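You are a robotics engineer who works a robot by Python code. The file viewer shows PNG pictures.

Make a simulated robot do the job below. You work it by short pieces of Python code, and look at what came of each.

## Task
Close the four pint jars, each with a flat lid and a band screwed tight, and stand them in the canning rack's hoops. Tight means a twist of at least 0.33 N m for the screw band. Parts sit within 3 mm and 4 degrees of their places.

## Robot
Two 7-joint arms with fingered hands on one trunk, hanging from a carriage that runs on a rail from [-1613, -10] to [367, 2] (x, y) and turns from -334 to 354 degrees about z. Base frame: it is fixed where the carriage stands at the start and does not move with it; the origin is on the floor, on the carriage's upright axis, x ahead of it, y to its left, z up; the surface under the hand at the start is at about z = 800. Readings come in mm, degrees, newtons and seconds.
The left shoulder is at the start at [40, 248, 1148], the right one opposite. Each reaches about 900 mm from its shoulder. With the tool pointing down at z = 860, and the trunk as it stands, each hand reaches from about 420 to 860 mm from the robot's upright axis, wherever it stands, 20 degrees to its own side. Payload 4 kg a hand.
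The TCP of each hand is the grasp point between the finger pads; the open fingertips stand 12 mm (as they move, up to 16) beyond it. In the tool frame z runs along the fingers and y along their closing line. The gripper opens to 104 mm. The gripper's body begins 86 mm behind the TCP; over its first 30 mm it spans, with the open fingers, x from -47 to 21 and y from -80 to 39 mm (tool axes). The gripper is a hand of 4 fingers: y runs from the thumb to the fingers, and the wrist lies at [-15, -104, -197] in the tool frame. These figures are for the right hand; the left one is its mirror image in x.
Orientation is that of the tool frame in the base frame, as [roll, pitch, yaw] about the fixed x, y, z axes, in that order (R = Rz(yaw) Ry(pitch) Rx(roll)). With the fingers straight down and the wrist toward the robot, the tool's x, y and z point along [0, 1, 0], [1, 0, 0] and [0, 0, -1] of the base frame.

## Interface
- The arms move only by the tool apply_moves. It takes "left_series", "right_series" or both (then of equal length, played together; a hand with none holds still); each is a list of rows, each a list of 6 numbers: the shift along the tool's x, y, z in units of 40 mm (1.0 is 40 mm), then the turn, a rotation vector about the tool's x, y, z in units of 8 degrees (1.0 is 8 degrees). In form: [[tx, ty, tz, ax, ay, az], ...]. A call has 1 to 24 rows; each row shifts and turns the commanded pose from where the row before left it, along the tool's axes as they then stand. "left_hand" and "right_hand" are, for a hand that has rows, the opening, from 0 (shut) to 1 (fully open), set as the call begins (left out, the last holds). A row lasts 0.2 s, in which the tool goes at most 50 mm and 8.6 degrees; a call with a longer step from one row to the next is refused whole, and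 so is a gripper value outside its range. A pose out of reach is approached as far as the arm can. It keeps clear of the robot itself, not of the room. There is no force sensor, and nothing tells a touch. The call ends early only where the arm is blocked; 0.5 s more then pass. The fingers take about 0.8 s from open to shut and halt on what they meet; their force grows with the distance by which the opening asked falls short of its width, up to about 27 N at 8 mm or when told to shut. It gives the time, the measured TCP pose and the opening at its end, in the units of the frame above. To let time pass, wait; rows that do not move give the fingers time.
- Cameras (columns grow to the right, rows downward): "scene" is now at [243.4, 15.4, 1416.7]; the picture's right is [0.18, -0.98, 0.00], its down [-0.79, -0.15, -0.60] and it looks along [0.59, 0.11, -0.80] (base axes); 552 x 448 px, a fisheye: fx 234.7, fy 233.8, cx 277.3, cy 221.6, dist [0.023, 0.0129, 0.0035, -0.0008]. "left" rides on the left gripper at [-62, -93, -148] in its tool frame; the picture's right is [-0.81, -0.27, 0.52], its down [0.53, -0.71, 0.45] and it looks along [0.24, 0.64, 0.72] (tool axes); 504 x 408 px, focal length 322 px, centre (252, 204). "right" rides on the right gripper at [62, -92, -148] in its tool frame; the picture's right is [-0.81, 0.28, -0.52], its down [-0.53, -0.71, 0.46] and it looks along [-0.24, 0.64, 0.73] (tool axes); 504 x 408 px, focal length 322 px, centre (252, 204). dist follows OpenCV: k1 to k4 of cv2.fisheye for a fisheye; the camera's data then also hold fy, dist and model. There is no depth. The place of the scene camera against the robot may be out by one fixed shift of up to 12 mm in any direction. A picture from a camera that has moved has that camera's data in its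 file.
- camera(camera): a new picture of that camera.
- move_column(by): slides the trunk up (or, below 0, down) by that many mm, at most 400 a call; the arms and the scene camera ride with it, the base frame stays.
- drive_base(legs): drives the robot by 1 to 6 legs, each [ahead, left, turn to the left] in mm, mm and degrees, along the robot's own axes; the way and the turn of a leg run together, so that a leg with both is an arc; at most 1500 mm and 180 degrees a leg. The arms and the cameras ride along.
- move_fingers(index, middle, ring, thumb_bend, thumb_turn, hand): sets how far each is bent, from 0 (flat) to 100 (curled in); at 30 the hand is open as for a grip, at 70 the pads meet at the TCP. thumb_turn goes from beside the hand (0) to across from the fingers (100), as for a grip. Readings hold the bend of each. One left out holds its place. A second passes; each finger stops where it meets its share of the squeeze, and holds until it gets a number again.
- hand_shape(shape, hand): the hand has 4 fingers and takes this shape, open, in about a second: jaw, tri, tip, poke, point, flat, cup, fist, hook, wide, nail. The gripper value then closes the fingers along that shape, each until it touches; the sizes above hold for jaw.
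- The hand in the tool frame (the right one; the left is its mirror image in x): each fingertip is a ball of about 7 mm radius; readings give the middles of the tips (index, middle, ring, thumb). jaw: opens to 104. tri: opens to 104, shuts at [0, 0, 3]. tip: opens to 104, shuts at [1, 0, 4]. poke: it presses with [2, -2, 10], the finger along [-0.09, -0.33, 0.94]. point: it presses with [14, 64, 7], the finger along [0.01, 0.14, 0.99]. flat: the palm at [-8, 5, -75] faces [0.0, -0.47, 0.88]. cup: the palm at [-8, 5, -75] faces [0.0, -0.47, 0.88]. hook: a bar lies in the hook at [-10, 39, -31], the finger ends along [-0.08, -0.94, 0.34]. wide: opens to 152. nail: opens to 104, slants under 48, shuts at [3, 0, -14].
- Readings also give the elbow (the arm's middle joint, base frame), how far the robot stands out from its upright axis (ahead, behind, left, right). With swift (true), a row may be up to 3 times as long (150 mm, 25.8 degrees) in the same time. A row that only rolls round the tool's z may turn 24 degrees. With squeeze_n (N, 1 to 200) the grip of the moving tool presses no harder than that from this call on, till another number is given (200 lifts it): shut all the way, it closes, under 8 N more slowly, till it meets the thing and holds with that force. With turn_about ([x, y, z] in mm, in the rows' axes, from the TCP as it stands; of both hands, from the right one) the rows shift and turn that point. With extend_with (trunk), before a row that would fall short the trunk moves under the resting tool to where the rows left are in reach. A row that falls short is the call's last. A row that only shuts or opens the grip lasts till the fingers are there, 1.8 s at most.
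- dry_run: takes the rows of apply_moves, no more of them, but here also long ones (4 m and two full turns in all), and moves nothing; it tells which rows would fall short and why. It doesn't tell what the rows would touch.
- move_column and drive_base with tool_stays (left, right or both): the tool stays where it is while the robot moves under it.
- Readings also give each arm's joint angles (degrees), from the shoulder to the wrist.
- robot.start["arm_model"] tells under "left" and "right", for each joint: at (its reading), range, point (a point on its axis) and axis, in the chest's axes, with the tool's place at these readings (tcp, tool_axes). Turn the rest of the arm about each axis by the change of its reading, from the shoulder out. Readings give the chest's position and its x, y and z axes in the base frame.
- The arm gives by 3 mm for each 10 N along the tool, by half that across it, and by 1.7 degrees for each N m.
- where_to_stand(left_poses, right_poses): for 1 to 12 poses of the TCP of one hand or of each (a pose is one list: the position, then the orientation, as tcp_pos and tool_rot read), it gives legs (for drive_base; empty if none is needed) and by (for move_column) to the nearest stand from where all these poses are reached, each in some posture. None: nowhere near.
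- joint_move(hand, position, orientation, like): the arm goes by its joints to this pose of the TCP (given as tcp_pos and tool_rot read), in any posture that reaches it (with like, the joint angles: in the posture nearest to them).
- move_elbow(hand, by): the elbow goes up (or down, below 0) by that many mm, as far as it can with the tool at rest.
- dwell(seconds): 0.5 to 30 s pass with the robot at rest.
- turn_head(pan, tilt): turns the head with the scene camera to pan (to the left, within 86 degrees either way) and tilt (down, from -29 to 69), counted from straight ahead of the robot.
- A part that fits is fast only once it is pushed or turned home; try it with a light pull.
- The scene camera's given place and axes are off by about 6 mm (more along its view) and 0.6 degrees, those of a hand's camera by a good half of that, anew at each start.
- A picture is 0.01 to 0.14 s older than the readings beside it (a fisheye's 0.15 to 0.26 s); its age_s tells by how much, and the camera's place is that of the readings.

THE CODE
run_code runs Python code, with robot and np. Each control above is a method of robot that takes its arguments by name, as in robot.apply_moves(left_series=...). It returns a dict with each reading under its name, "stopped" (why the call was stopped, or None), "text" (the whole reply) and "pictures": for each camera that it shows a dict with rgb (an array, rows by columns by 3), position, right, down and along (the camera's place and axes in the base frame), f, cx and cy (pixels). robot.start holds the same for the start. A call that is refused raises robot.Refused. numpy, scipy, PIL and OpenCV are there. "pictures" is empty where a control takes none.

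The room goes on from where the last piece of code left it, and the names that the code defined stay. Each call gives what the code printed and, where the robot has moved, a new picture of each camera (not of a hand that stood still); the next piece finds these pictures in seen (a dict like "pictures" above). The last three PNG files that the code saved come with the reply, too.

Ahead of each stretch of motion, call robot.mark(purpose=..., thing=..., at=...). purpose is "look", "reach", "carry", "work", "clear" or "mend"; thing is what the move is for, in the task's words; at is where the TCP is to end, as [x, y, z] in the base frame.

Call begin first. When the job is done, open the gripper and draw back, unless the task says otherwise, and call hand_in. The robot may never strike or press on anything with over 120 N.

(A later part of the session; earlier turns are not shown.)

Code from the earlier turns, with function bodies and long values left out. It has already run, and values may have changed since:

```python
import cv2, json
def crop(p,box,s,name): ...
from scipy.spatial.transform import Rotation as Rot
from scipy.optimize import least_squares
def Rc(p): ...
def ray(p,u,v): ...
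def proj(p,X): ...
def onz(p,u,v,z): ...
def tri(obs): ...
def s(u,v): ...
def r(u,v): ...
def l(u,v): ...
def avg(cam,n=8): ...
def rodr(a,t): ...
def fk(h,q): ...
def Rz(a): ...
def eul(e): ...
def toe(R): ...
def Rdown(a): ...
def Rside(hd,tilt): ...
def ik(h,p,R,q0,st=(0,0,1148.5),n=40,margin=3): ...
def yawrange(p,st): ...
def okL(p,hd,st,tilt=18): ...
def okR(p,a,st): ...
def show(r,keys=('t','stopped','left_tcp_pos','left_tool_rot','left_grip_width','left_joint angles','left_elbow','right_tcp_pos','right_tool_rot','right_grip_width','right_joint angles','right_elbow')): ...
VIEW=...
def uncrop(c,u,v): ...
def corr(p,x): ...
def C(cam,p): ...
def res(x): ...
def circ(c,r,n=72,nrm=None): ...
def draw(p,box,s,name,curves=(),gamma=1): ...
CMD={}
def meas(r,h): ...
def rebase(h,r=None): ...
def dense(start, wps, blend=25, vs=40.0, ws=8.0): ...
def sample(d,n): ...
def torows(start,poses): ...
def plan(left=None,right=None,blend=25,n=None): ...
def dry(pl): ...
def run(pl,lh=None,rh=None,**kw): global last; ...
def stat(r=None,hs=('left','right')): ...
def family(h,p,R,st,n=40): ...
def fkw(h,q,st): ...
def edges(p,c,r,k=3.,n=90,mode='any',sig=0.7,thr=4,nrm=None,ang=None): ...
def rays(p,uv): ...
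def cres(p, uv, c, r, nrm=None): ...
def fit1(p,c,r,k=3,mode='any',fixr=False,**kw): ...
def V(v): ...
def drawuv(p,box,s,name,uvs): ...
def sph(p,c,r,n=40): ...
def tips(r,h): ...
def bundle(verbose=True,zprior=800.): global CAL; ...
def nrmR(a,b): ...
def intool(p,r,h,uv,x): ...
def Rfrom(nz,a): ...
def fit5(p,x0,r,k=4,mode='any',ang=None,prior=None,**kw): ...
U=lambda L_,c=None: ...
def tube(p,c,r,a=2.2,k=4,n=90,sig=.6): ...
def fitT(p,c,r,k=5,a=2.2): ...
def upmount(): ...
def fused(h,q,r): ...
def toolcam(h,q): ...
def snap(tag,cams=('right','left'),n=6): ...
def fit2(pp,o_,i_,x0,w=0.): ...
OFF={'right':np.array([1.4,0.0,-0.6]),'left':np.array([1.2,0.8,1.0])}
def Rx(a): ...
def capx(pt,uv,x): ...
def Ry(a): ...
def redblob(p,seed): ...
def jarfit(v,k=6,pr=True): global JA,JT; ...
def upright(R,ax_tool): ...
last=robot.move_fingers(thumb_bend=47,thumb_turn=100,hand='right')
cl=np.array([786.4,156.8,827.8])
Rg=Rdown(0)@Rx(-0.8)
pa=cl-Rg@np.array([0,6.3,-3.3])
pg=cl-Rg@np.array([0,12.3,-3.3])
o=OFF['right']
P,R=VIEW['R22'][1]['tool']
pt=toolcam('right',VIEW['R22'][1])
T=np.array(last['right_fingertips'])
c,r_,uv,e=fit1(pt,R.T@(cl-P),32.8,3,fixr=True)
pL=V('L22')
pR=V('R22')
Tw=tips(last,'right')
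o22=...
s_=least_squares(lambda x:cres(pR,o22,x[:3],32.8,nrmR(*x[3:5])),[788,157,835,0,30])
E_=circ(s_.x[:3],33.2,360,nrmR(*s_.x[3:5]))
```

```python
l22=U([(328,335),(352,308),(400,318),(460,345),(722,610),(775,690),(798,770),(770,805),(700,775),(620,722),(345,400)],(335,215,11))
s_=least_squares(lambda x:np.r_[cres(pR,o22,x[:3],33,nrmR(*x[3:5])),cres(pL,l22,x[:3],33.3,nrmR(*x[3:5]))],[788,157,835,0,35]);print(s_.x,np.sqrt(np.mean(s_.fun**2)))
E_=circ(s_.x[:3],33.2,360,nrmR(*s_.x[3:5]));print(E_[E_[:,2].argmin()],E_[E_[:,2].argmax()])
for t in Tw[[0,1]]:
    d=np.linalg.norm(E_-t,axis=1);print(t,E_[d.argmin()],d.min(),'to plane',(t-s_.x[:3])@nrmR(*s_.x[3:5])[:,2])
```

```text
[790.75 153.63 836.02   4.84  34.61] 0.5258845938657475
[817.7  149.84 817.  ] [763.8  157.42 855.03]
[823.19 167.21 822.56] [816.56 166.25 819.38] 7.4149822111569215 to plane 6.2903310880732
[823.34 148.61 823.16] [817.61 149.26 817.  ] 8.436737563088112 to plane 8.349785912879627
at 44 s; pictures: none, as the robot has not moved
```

```python
robot.mark(purpose='mend',thing='flat lid',at=[780,156,846])
c0=CMD['right'][0].copy()
run(plan(right=[(c0+[0,0,14],Rg,12),(c0+[7,-1.5,22],Rg,5)],blend=0));stat(hs=('right',))
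snap('23',('right','left'));P,R=VIEW['R23'][1]['tool']
c,r_,uv,e=fit1(V('R23'),[788,155,827.8],32.8,6,fixr=True,mode='dark');print(c,e,len(uv),R.T@(c-P))
c2,r_,uv2,e=fit1(V('L23'),c,33.2,3,fixr=True);print(c2,e,len(uv2))
drawuv(V('R23'),(180,165,335,375),6,'a.png',[uv])
```

```text
t 46.0 stopped None chest [224.9, 0.8, 1224.4]
right pos [780.9 155.  845.6] rot [179.0, 0.0, 89.9] err [ 0.55 -0.7  -1.13] [-0.  -0.2 -0.1] w 73.1
   q [71.6, 30.8, -96.2, 97.6, -146.2, 83.9, -76.7] elbow [683.5, -201.9, 1129.6]
   tips [[9.4, 49.2, 4.5], [-9.2, 49.4, 3.9], [-24.7, -7.0, -55.6], [0.3, -38.0, 3.3]] bend [38.0, 38.0, 95.0, 46.0, 99.0]
[784.99 153.39 827.8 ] 0.16905816516964473 53 [-1.76  4.57 18.1 ]
[783.75 153.87 827.8 ] 0.2156086429300312 52
at 46 s; pictures: scene, right, a.png
```

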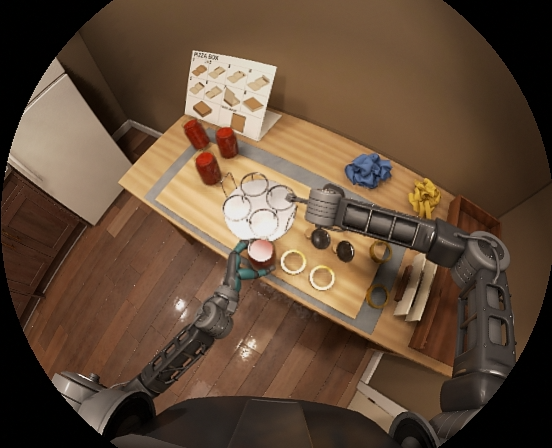

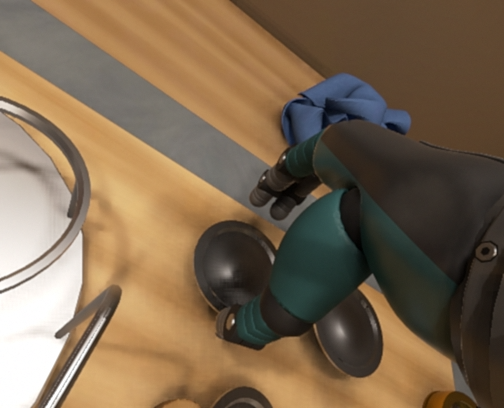

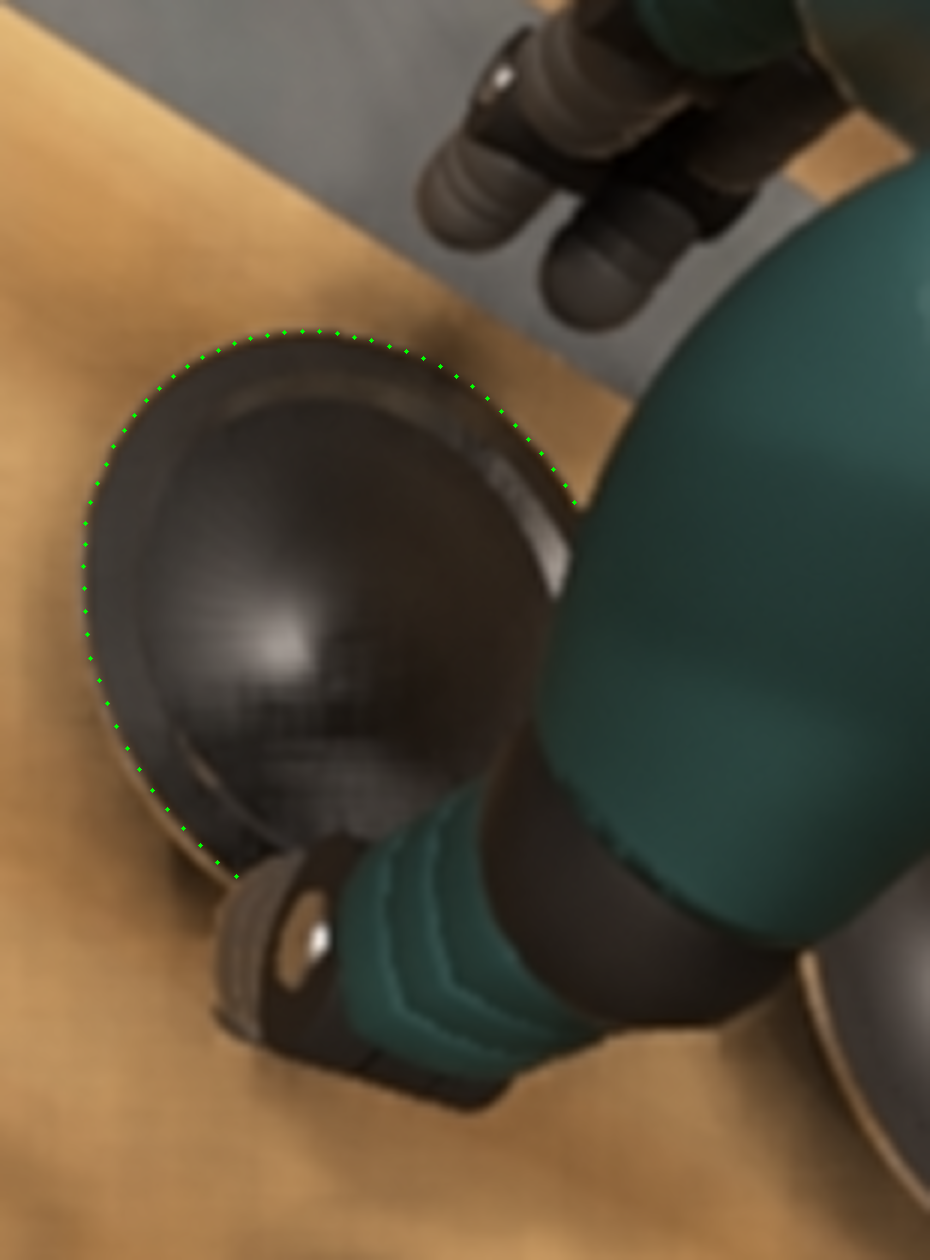

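```python
def segs(h,wps):
    p,R=CMD[h];out=[]
    for p2,R2,n in wps:
        p2=np.array(p2,float);rv=Rot.from_matrix(R.T@R2).as_rotvec()
        n=max(n,int(np.ceil(np.linalg.norm(p2-p)/46)),int(np.ceil(np.degrees(np.linalg.norm(rv))/8.2)))
        out+=[(p+(p2-p)*i/n,R@Rot.from_rotvec(rv*i/n).as_matrix()) for i in range(1,n+1)];p,R=p2,R2
    return out
cl=np.array([784.8,153.5,827.8]);o=np.array([0.5,-0.3,-0.5]);pa=cl-Rg@np.array([0,5.9,-3.3])
robot.mark(purpose='reach',thing='flat lid',at=[float(v) for v in pa])
run({'right':segs('right',[(pa-o+[0,0,19],Rg,1),(pa-o,Rg,3)])});stat(hs=('right',))
snap('24',('right',));P,R=VIEW['R24'][1]['tool'];print('pred',R.T@(cl-P))
pt=toolcam('right',VIEW['R24'][1]);c,r_,uv,e=fit1(pt,R.T@(cl-P),32.8,3,fixr=True,mode='dark');print(c,e,len(uv))
```

```text
t 47.2 stopped None chest [224.9, 0.8, 1224.4]
right pos [779.1 154.  823.5] rot [179.0, 0.0, 89.9] err [ 0.65  0.2  -1.42] [-0.  -0.2 -0.1] w 73.1
   q [69.9, 30.2, -97.4, 96.2, -147.9, 82.3, -75.5] elbow [681.8, -199.9, 1121.7]
   tips [[9.4, 49.2, 4.5], [-9.2, 49.4, 3.9], [-24.7, -7.0, -55.6], [0.3, -38.0, 3.3]] bend [38.0, 38.0, 95.0, 46.0, 99.0]
pred [-0.25  6.36 -4.17]
[-0.4   7.43 -4.17] 0.22564800543402788 34
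at 47 s; pictures: scene, right
```

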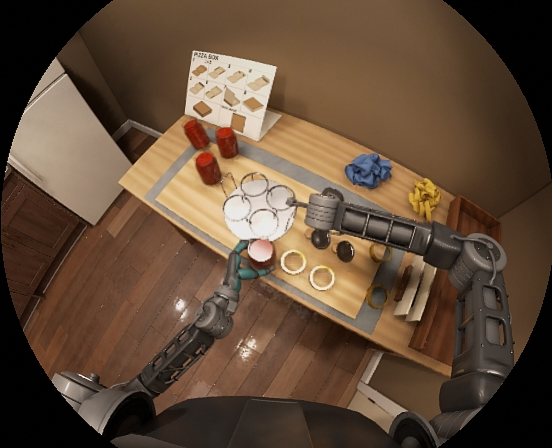

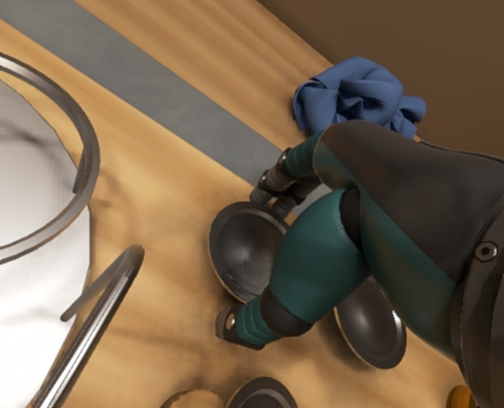

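```python
LH=np.r_[c,0,0]
def lidfit(v,x0,k=4,wz=0.15,wa=0.15,show=None):
    # lid in the right tool frame from its outer edge and the top of its inner bevel
    pt=toolcam('right',VIEW[v][1]);x=np.array(x0,float)
    for kk in (k,2,1.2):
        uv=edges(pt,x[:3],32.8,kk,mode='dark',nrm=nrmR(*x[3:]),thr=2.5,ang=[(275,115)])
        f=lambda y:np.r_[cres(pt,uv,y[:3],32.8,nrmR(*y[3:])),wz*(y[2]-x0[2]),wa*(y[3:]-np.array(x0)[3:])]
        s_=least_squares(f,x,loss='cauchy',f_scale=.3);x=s_.x
    ok=np.abs(s_.fun[:-3])<.6;print(v,'lid in tool',x,'n',ok.sum(),'of',len(uv))
    if show: draw(pt,(190,160,330,370),6,show,[circ(x[:3],32.8,72,nrmR(*x[3:])),circ(x[:3],27.8,72,nrmR(*x[3:]))],gamma=.5)
    return x
lidfit('R24',LH)
last=robot.move_fingers(thumb_bend=54.5,hand='right');stat(hs=('right',))
snap('25',('right','left'));LH=lidfit('R25',LH+[0,4,0,0,0],5,show='a.png')
draw(V('L25'),(335,215,435,315),9,'b.png',[circ(VIEW['R25'][1]['tool'][0]+VIEW['R25'][1]['tool'][1]@LH[:3],33.2)],gamma=.7)
```

```text
R24 lid in tool [-0.18  6.72 -4.66  1.73 -0.06] n 45 of 47
t 48.0 stopped None chest [224.9, 0.8, 1224.4]
right pos [779.2 153.8 823.6] rot [179.0, 0.0, 89.9] err [ 0.75  0.   -1.32] [-0.  -0.2 -0.1] w 63.5
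   q [70.0, 30.2, -97.4, 96.2, -147.9, 82.3, -75.5] elbow [681.8, -199.9, 1121.7]
   tips [[9.4, 49.2, 4.5], [-9.2, 49.4, 3.9], [-24.7, -7.0, -55.6], [0.0, -28.9, 2.6]] bend [38.0, 38.0, 95.0, 49.0, 100.0]
R25 lid in tool [ 0.34 11.07 -4.05  1.76  0.26] n 41 of 44
at 48 s; pictures: scene, right, a.png, b.png
```

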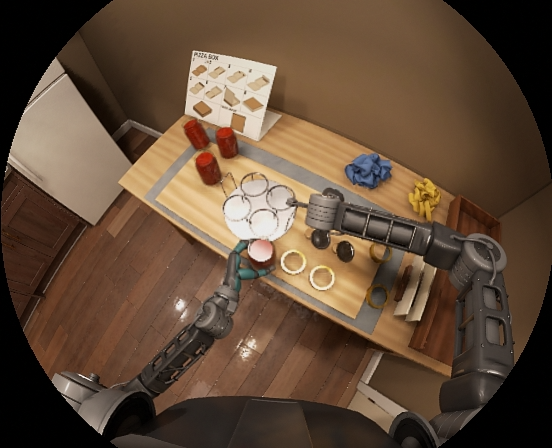

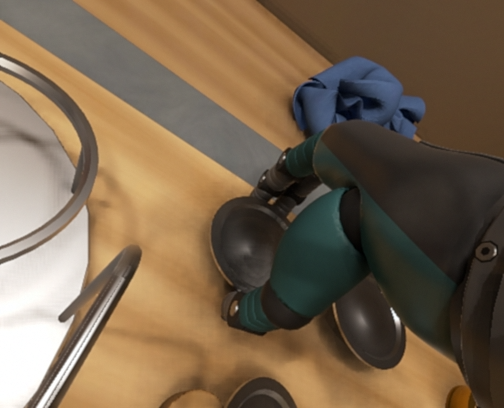

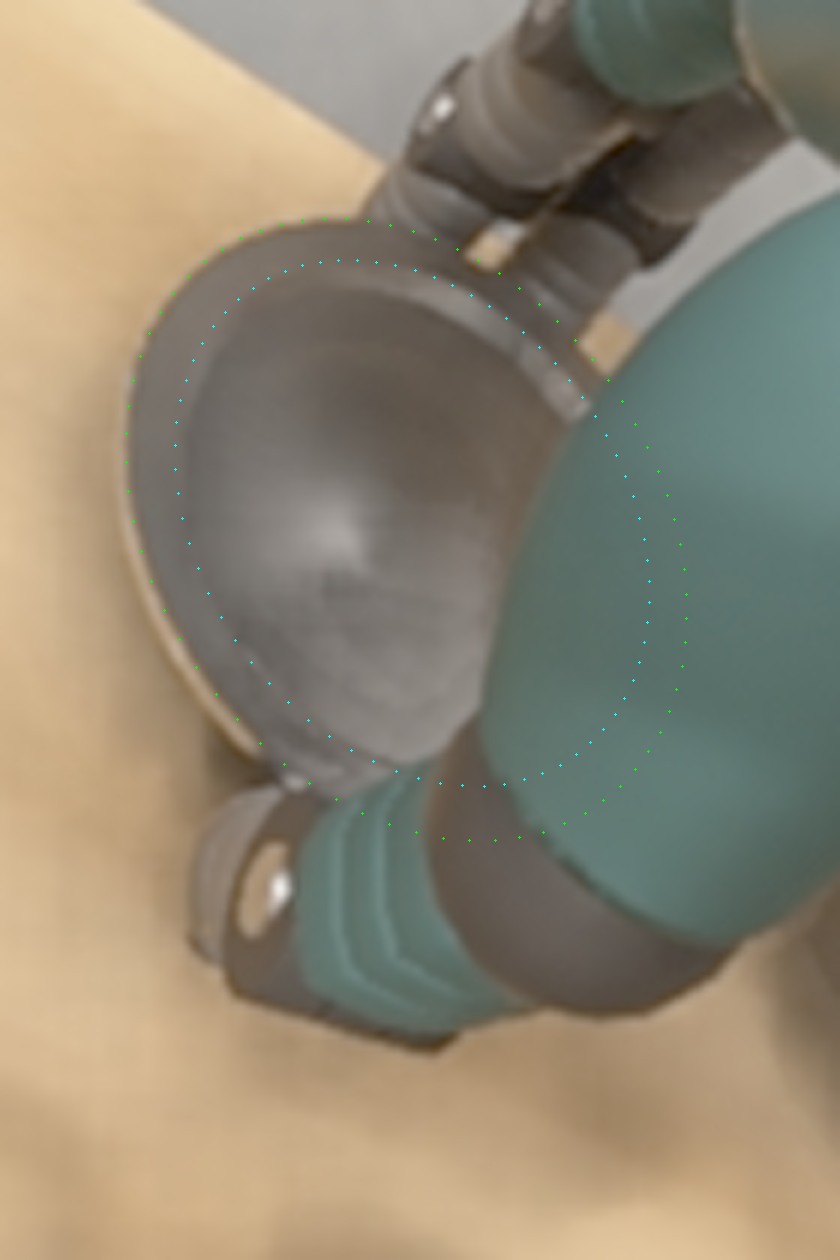

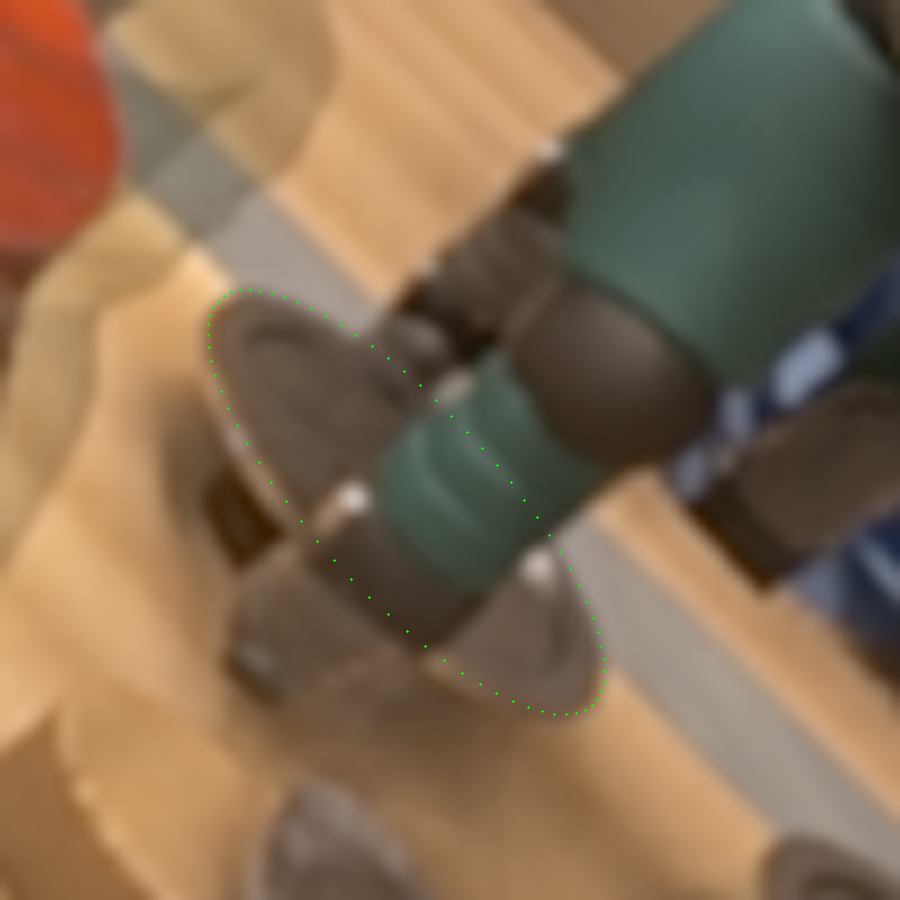

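```python
last=robot.move_fingers(thumb_bend=56.5,hand='right');stat(hs=('right',))
snap('26',('right','left'));LH=lidfit('R26',LH+[0,1.5,0,0,0],4,show='a.png')
draw(V('L26'),(335,215,435,315),9,'b.png',[circ(VIEW['R26'][1]['tool'][0]+VIEW['R26'][1]['tool'][1]@LH[:3],33.2)],gamma=.7)
def shift(a,b,box):
    A=np.asarray(VIEW[a][1]['rgb'],np.float32)[box[1]:box[3],box[0]:box[2]].mean(2);B=np.asarray(VIEW[b][1]['rgb'],np.float32)[box[1]:box[3],box[0]:box[2]].mean(2)
    W_=np.eye(2,3,dtype=np.float32);cv2.findTransformECC(A,B,W_,cv2.MOTION_TRANSLATION);return W_[:,2]
print('finger shift px',shift('R24','R25',(255,160,300,190)),shift('R25','R26',(255,160,300,190)),'thumb',shift('R25','R26',(225,295,260,330)))
```

```text
t 49.3 stopped None chest [224.9, 0.8, 1224.4]
right pos [779.1 153.8 823.6] rot [179.0, 0.0, 89.9] err [ 0.65  0.   -1.32] [-0.  -0.2 -0.1] w 60.8
   q [70.0, 30.2, -97.4, 96.2, -147.9, 82.3, -75.5] elbow [681.8, -199.9, 1121.7]
   tips [[9.4, 49.2, 4.5], [-9.2, 49.4, 3.9], [-24.7, -7.0, -55.6], [-0.7, -25.9, 2.1]] bend [38.0, 38.0, 95.0, 53.0, 100.0]
R26 lid in tool [-0.82 12.71 -4.35  4.07 -0.06] n 43 of 44
finger shift px [ 0.02 -0.02] [ 0.12 -0.2 ] thumb [ 2.85 -2.06]
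at 49 s; pictures: scene, a.png, b.png
```

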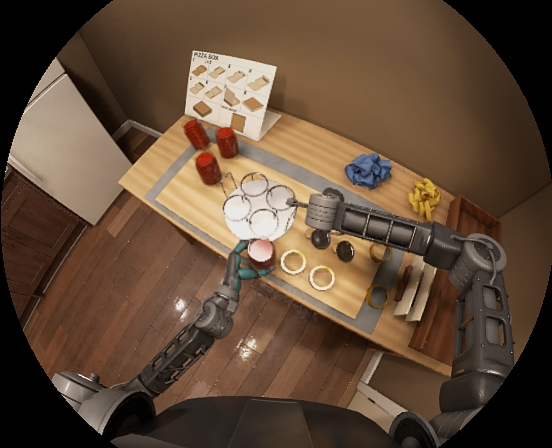

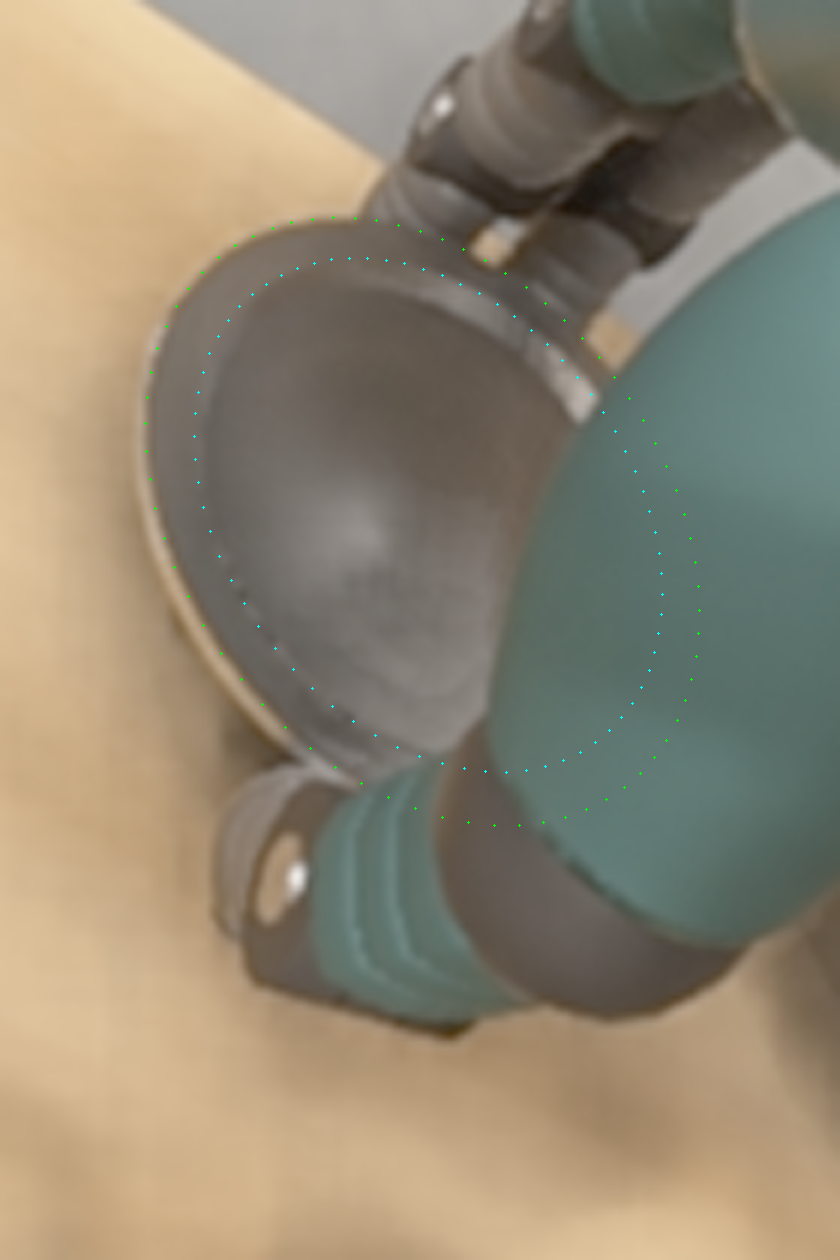

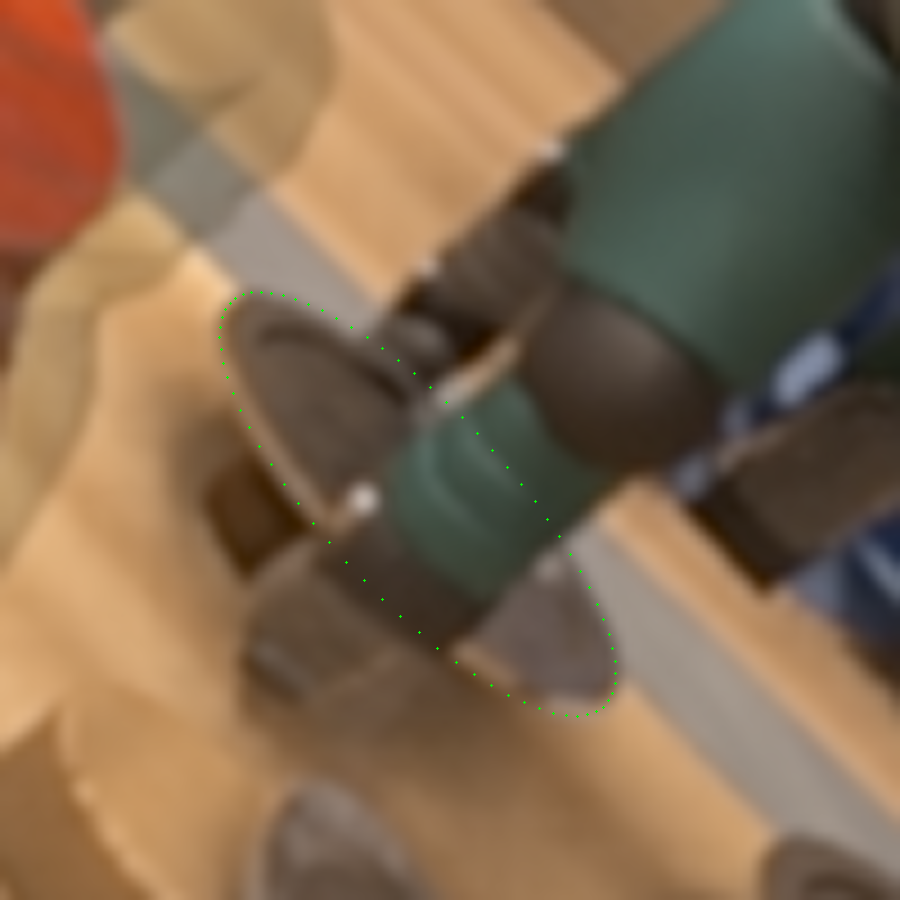

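```python
robot.mark(purpose='carry',thing='flat lid',at=[779,154,833])
run({'right':segs('right',[(CMD['right'][0]+[0,0,9],Rg,3)])});stat(hs=('right',))
snap('27',('right','left'));LH=lidfit('R27',LH,4,show='a.png')
draw(V('L27'),(335,205,435,305),9,'b.png',[circ(VIEW['R27'][1]['tool'][0]+VIEW['R27'][1]['tool'][1]@LH[:3],33.2,72,VIEW['R27'][1]['tool'][1]@nrmR(*LH[3:]))],gamma=.7)
```

```text
t 50.3 stopped None chest [224.9, 0.8, 1224.4]
right pos [779.5 153.2 833.1] rot [179.0, 0.0, 89.9] err [ 1.05 -0.6  -0.82] [-0.  -0.2 -0.1] w 60.6
   q [70.7, 30.5, -97.0, 97.1, -147.2, 83.1, -75.8] elbow [680.9, -200.1, 1124.6]
   tips [[9.4, 49.2, 4.5], [-9.2, 49.4, 3.9], [-24.7, -7.0, -55.6], [-0.7, -25.9, 2.1]] bend [38.0, 38.0, 95.0, 54.0, 100.0]
R27 lid in tool [-0.67 12.55 -5.19  5.22 -0.32] n 45 of 47
at 50 s; pictures: scene, right, a.png, b.png
```

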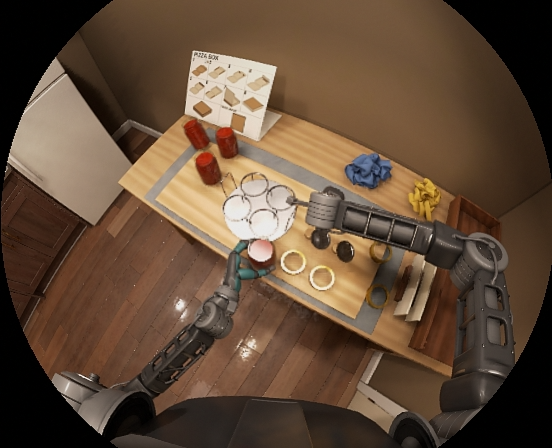

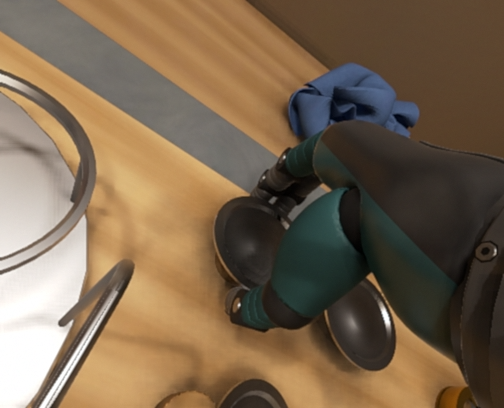

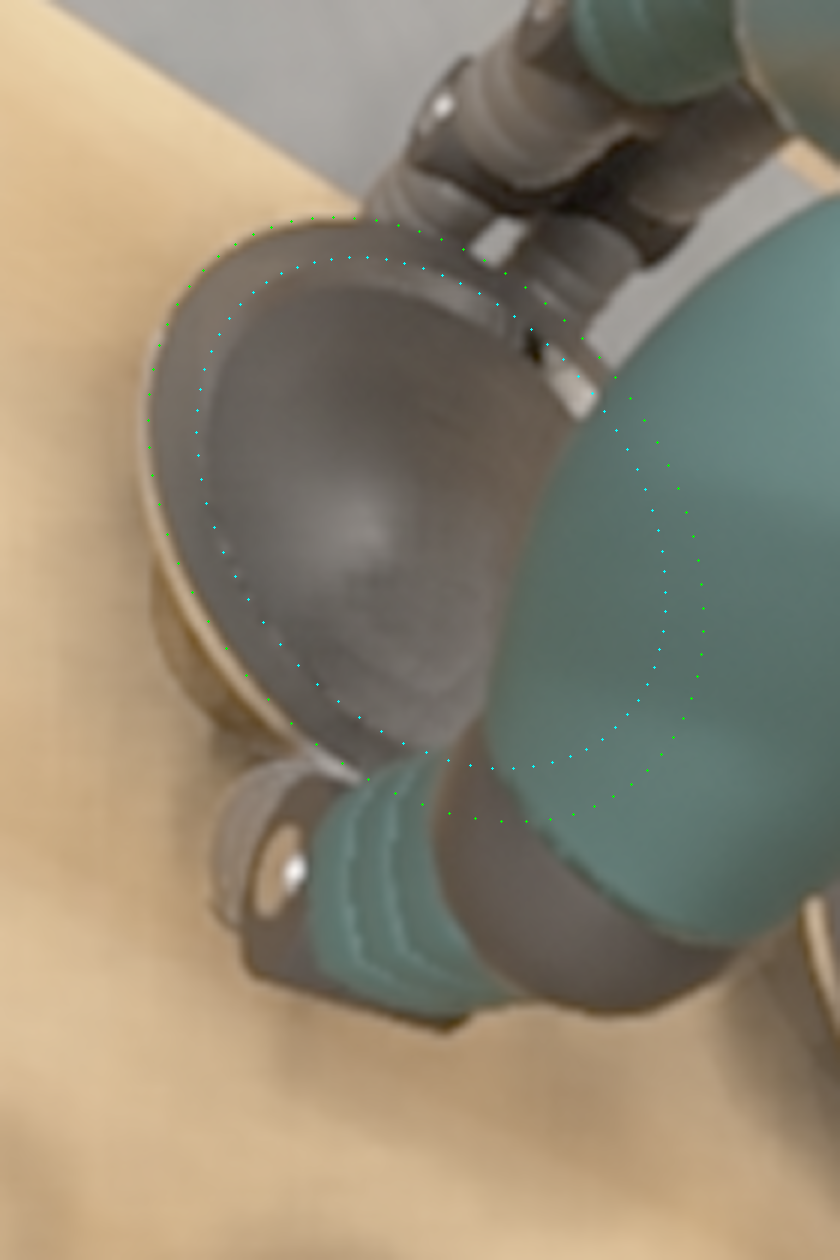

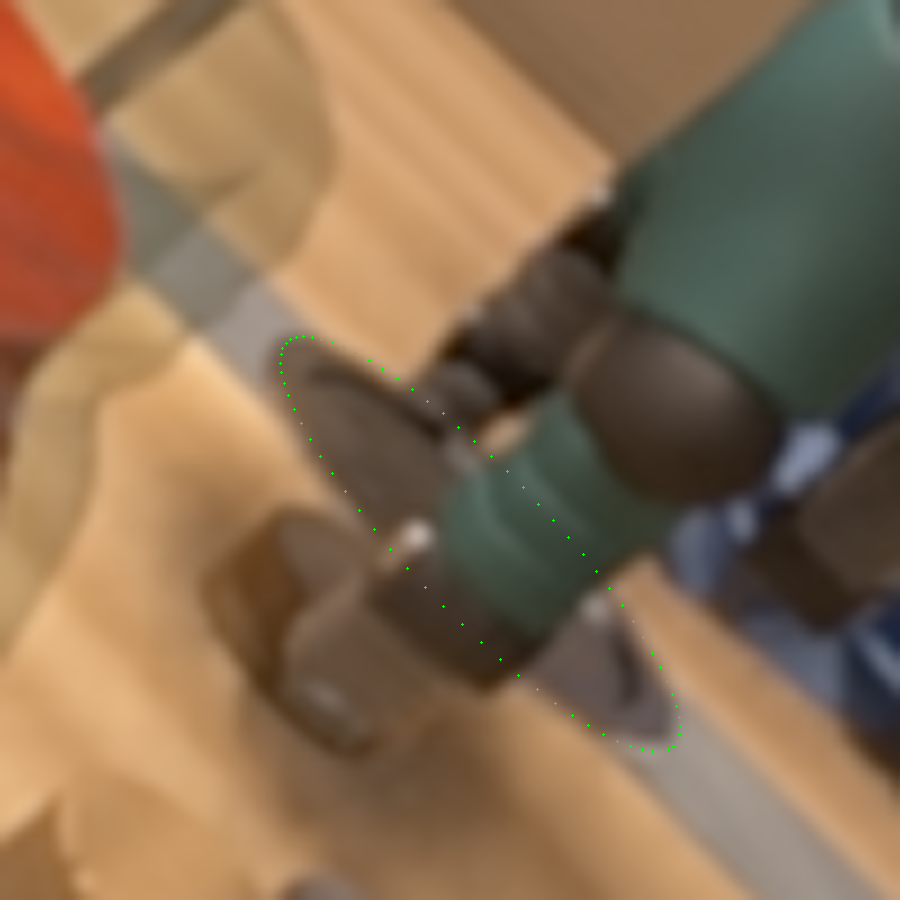

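```python
snap('27',('left',),n=16)
cj,aj=jarfit('L27');p=V('L27')
def ray_axis(p,uv,c):
    # silhouette point: radius and height about a vertical axis through c
    o,d=ray(p,*uv);t=-((o-c)[:2]@d[:2])/(d[:2]@d[:2]);X=o+t*d;return round(float(np.hypot(*(X-c)[:2])),1),round(float(X[2]),1)
draw(p,(225,115,385,275),8,'a.png',[circ([cj[0],cj[1],930],32,120),circ([cj[0],cj[1],930],29,120)],gamma=.8)
draw(p,(225,115,385,275),8,'b.png',[],gamma=.8)
```

```text
L27 sauce tool [-47.76   1.06 -21.93] axis [-53.1    1.87 -21.45] n 56 /60 | world [548.4  231.11 919.13] tilt deg [-0.36  0.06]
at 50 s; pictures: a.png, b.png
```

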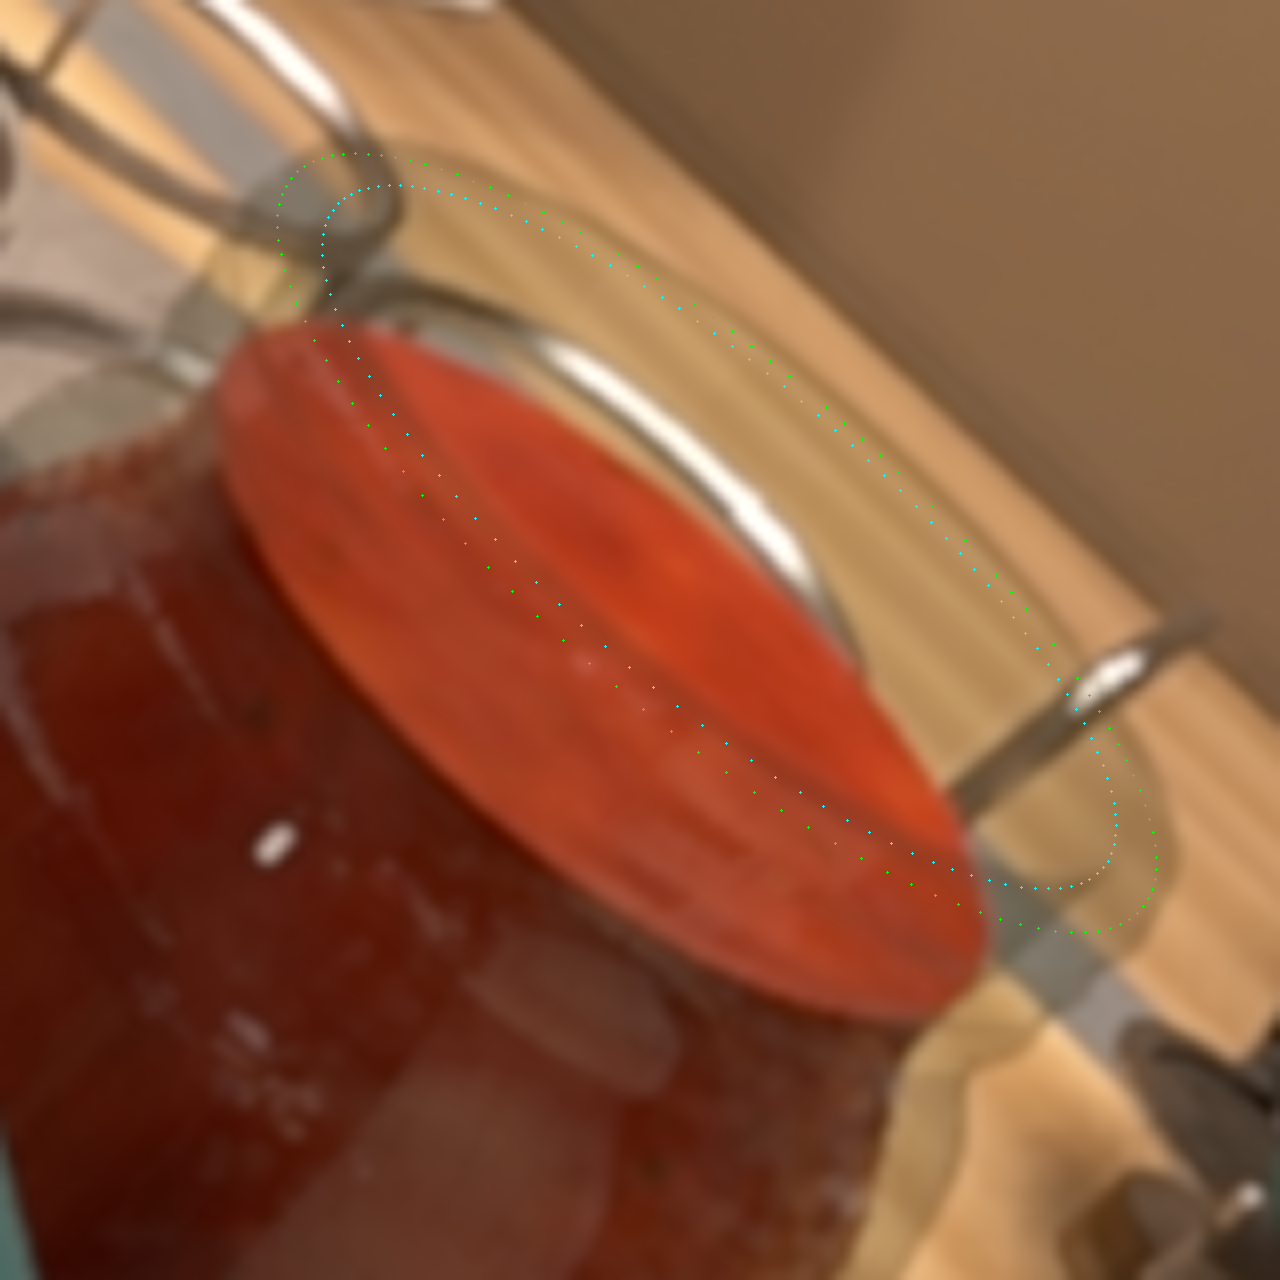

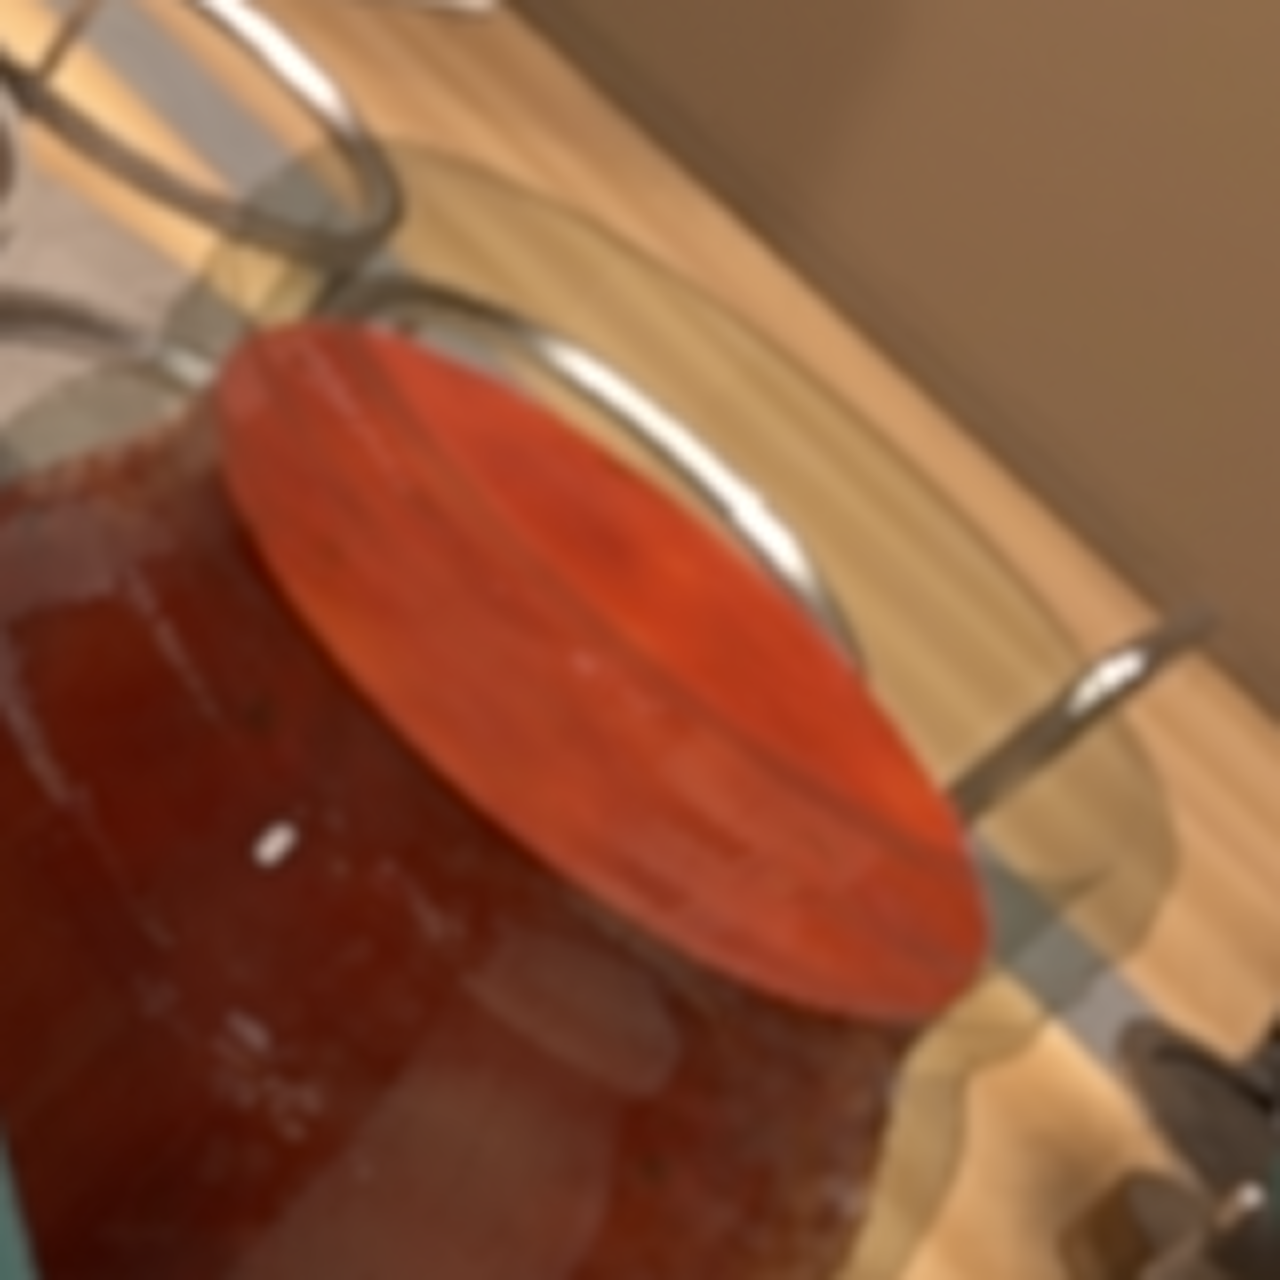

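```python
cr=(225,115,8);ro=U([(420,150),(560,200),(700,285),(850,410),(1000,560),(1160,780),(1178,855)]);ri=U([(400,395),(480,505),(600,635),(750,750),(900,835)])
s_=least_squares(lambda x:np.r_[cres(p,ro,[cj[0],cj[1],x[0]],x[1]),cres(p,ri,[cj[0],cj[1],x[0]],x[2])],[931,32,29]);print(s_.x,s_.fun.std())
print([ray_axis(p,uv,cj) for uv in U([(160,335),(205,260),(250,190),(1050,1020),(1100,990),(1150,935),(965,1100),(950,1200)])])
RIM=s_.x[0]-cj[2];print('rim over sauce',RIM)
A_=25;Rl=Rdown(A_)@nrmR(*LH[3:]).T
o=np.array([0.7,-0.2,-0.8])
lt=np.array([cj[0],cj[1],cj[2]+RIM+2+24]);pl_=lt-Rl@LH[:3];print(pl_,toe(Rl))
c0=CMD['right'][0].copy()
pl=plan(right=[(c0+[-5,0,30],Rdown(2)@nrmR(*LH[3:]).T,2.2),((690,150,925),Rdown(10)@nrmR(*LH[3:]).T,1.8),((590,190,962),Rdown(20)@nrmR(*LH[3:]).T,1.8),(pl_-o,Rl,2.5)],blend=35)
print(len(pl['right']),dry(pl));print(np.array([q[0] for q in pl['right']]).round())
```

```text
[930.68  33.13  29.22] 0.48538717097434025
[(32.8, 917.7), (33.2, 923.2), (33.5, 928.3), (33.1, 922.2), (33.7, 925.6), (33.3, 929.8), (33.3, 915.2), (36.9, 910.6)]
rim over sauce 11.549746753594036
[537.21 226.67 950.37] [174.78  -0.32 115.01]
15 every row is in reach
right fingertips at the last pose, as now bent (base frame): [[578.0, 256.0, 951.0], [585.0, 240.0, 951.0], [537.0, 199.0, 1005.0], [514.0, 215.0, 946.0]]
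[[776. 154. 849.]
 [770. 154. 864.]
 [754. 153. 878.]
 [735. 152. 892.]
 [716. 151. 906.]
 [695. 151. 921.]
 [673. 157. 931.]
 [650. 166. 940.]
 [628. 175. 948.]
 [605. 184. 956.]
 [586. 193. 961.]
 [572. 202. 958.]
 [559. 211. 956.]
 [547. 219. 953.]
 [537. 227. 951.]]
at 50 s; pictures: scene
```

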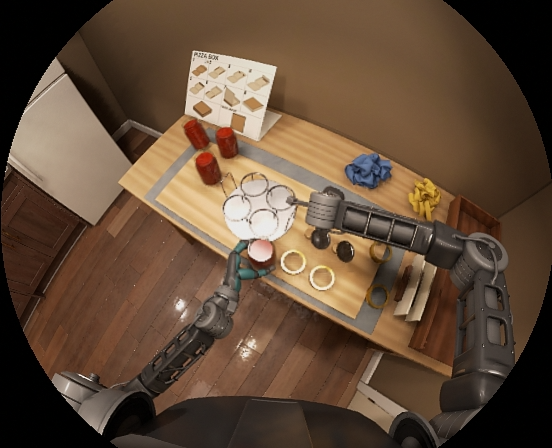

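```python
robot.mark(purpose='carry',thing='flat lid',at=[float(v) for v in pl_])
run(pl);stat()
snap('28',('right','left'));LH=lidfit('R28',LH,4,show='a.png');cj,aj=jarfit('L28')
P,R=VIEW['R28'][1]['tool'];lw=P+R@LH[:3];Nw=R@nrmR(*LH[3:]);print('lid world',lw,np.degrees(Nw[:2,2]))
p=V('L28');draw(p,(225,65,425,275),6,'b.png',[circ(lw,32.8,90,Nw),circ([cj[0],cj[1],cj[2]+RIM],33.1,90)],gamma=.7)
draw(V('R28'),(170,160,330,370),6,'c.png',[circ(cj,28.8,90),circ([cj[0],cj[1],cj[2]+RIM],33.1,90)],gamma=.6)
```

```text
t 53.7 stopped None chest [225.0, 0.9, 1224.4]
left pos [551.5 229.9 866.7] rot [174.8, 68.2, 145.1] err [0.35 0.68 0.48] [ 0.08 -0.17  0.01] w 74.3
   q [-27.5, 24.9, -30.2, 127.0, -44.4, -26.4, 127.3] elbow [-10.8, 297.6, 946.4]
   tips [[-5.9, 38.8, 4.2], [10.6, 41.0, 3.9], [26.8, 41.4, -0.2], [0.4, -44.3, 3.6]] bend [45.0, 44.0, 45.0, 39.0, 99.0]
right pos [537.6 227.1 951.1] rot [174.7, -0.1, 115.2] err [ 1.09  0.23 -0.07] [-0.17 -0.17  0.19] w 60.6
   q [89.4, 10.9, -104.5, 122.8, -136.7, 96.9, -63.6] elbow [676.5, -80.9, 1214.7]
   tips [[9.4, 49.2, 4.5], [-9.2, 49.4, 3.9], [-24.7, -7.0, -55.6], [-0.7, -25.9, 2.1]] bend [38.0, 38.0, 95.0, 54.0, 100.0]
R28 lid in tool [ 0.04 10.67 -5.95  2.74  0.12] n 23 of 24
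L28 sauce tool [-47.5    0.96 -22.11] axis [-53.32   2.07 -20.86] n 21 /60 | world [548.17 231.46 918.94] tilt deg [ 0.3  -0.05]
lid world [546.31 232.15 958.15] [2.24 1.37]
at 54 s; pictures: scene, right, a.png, b.png, c.png
```

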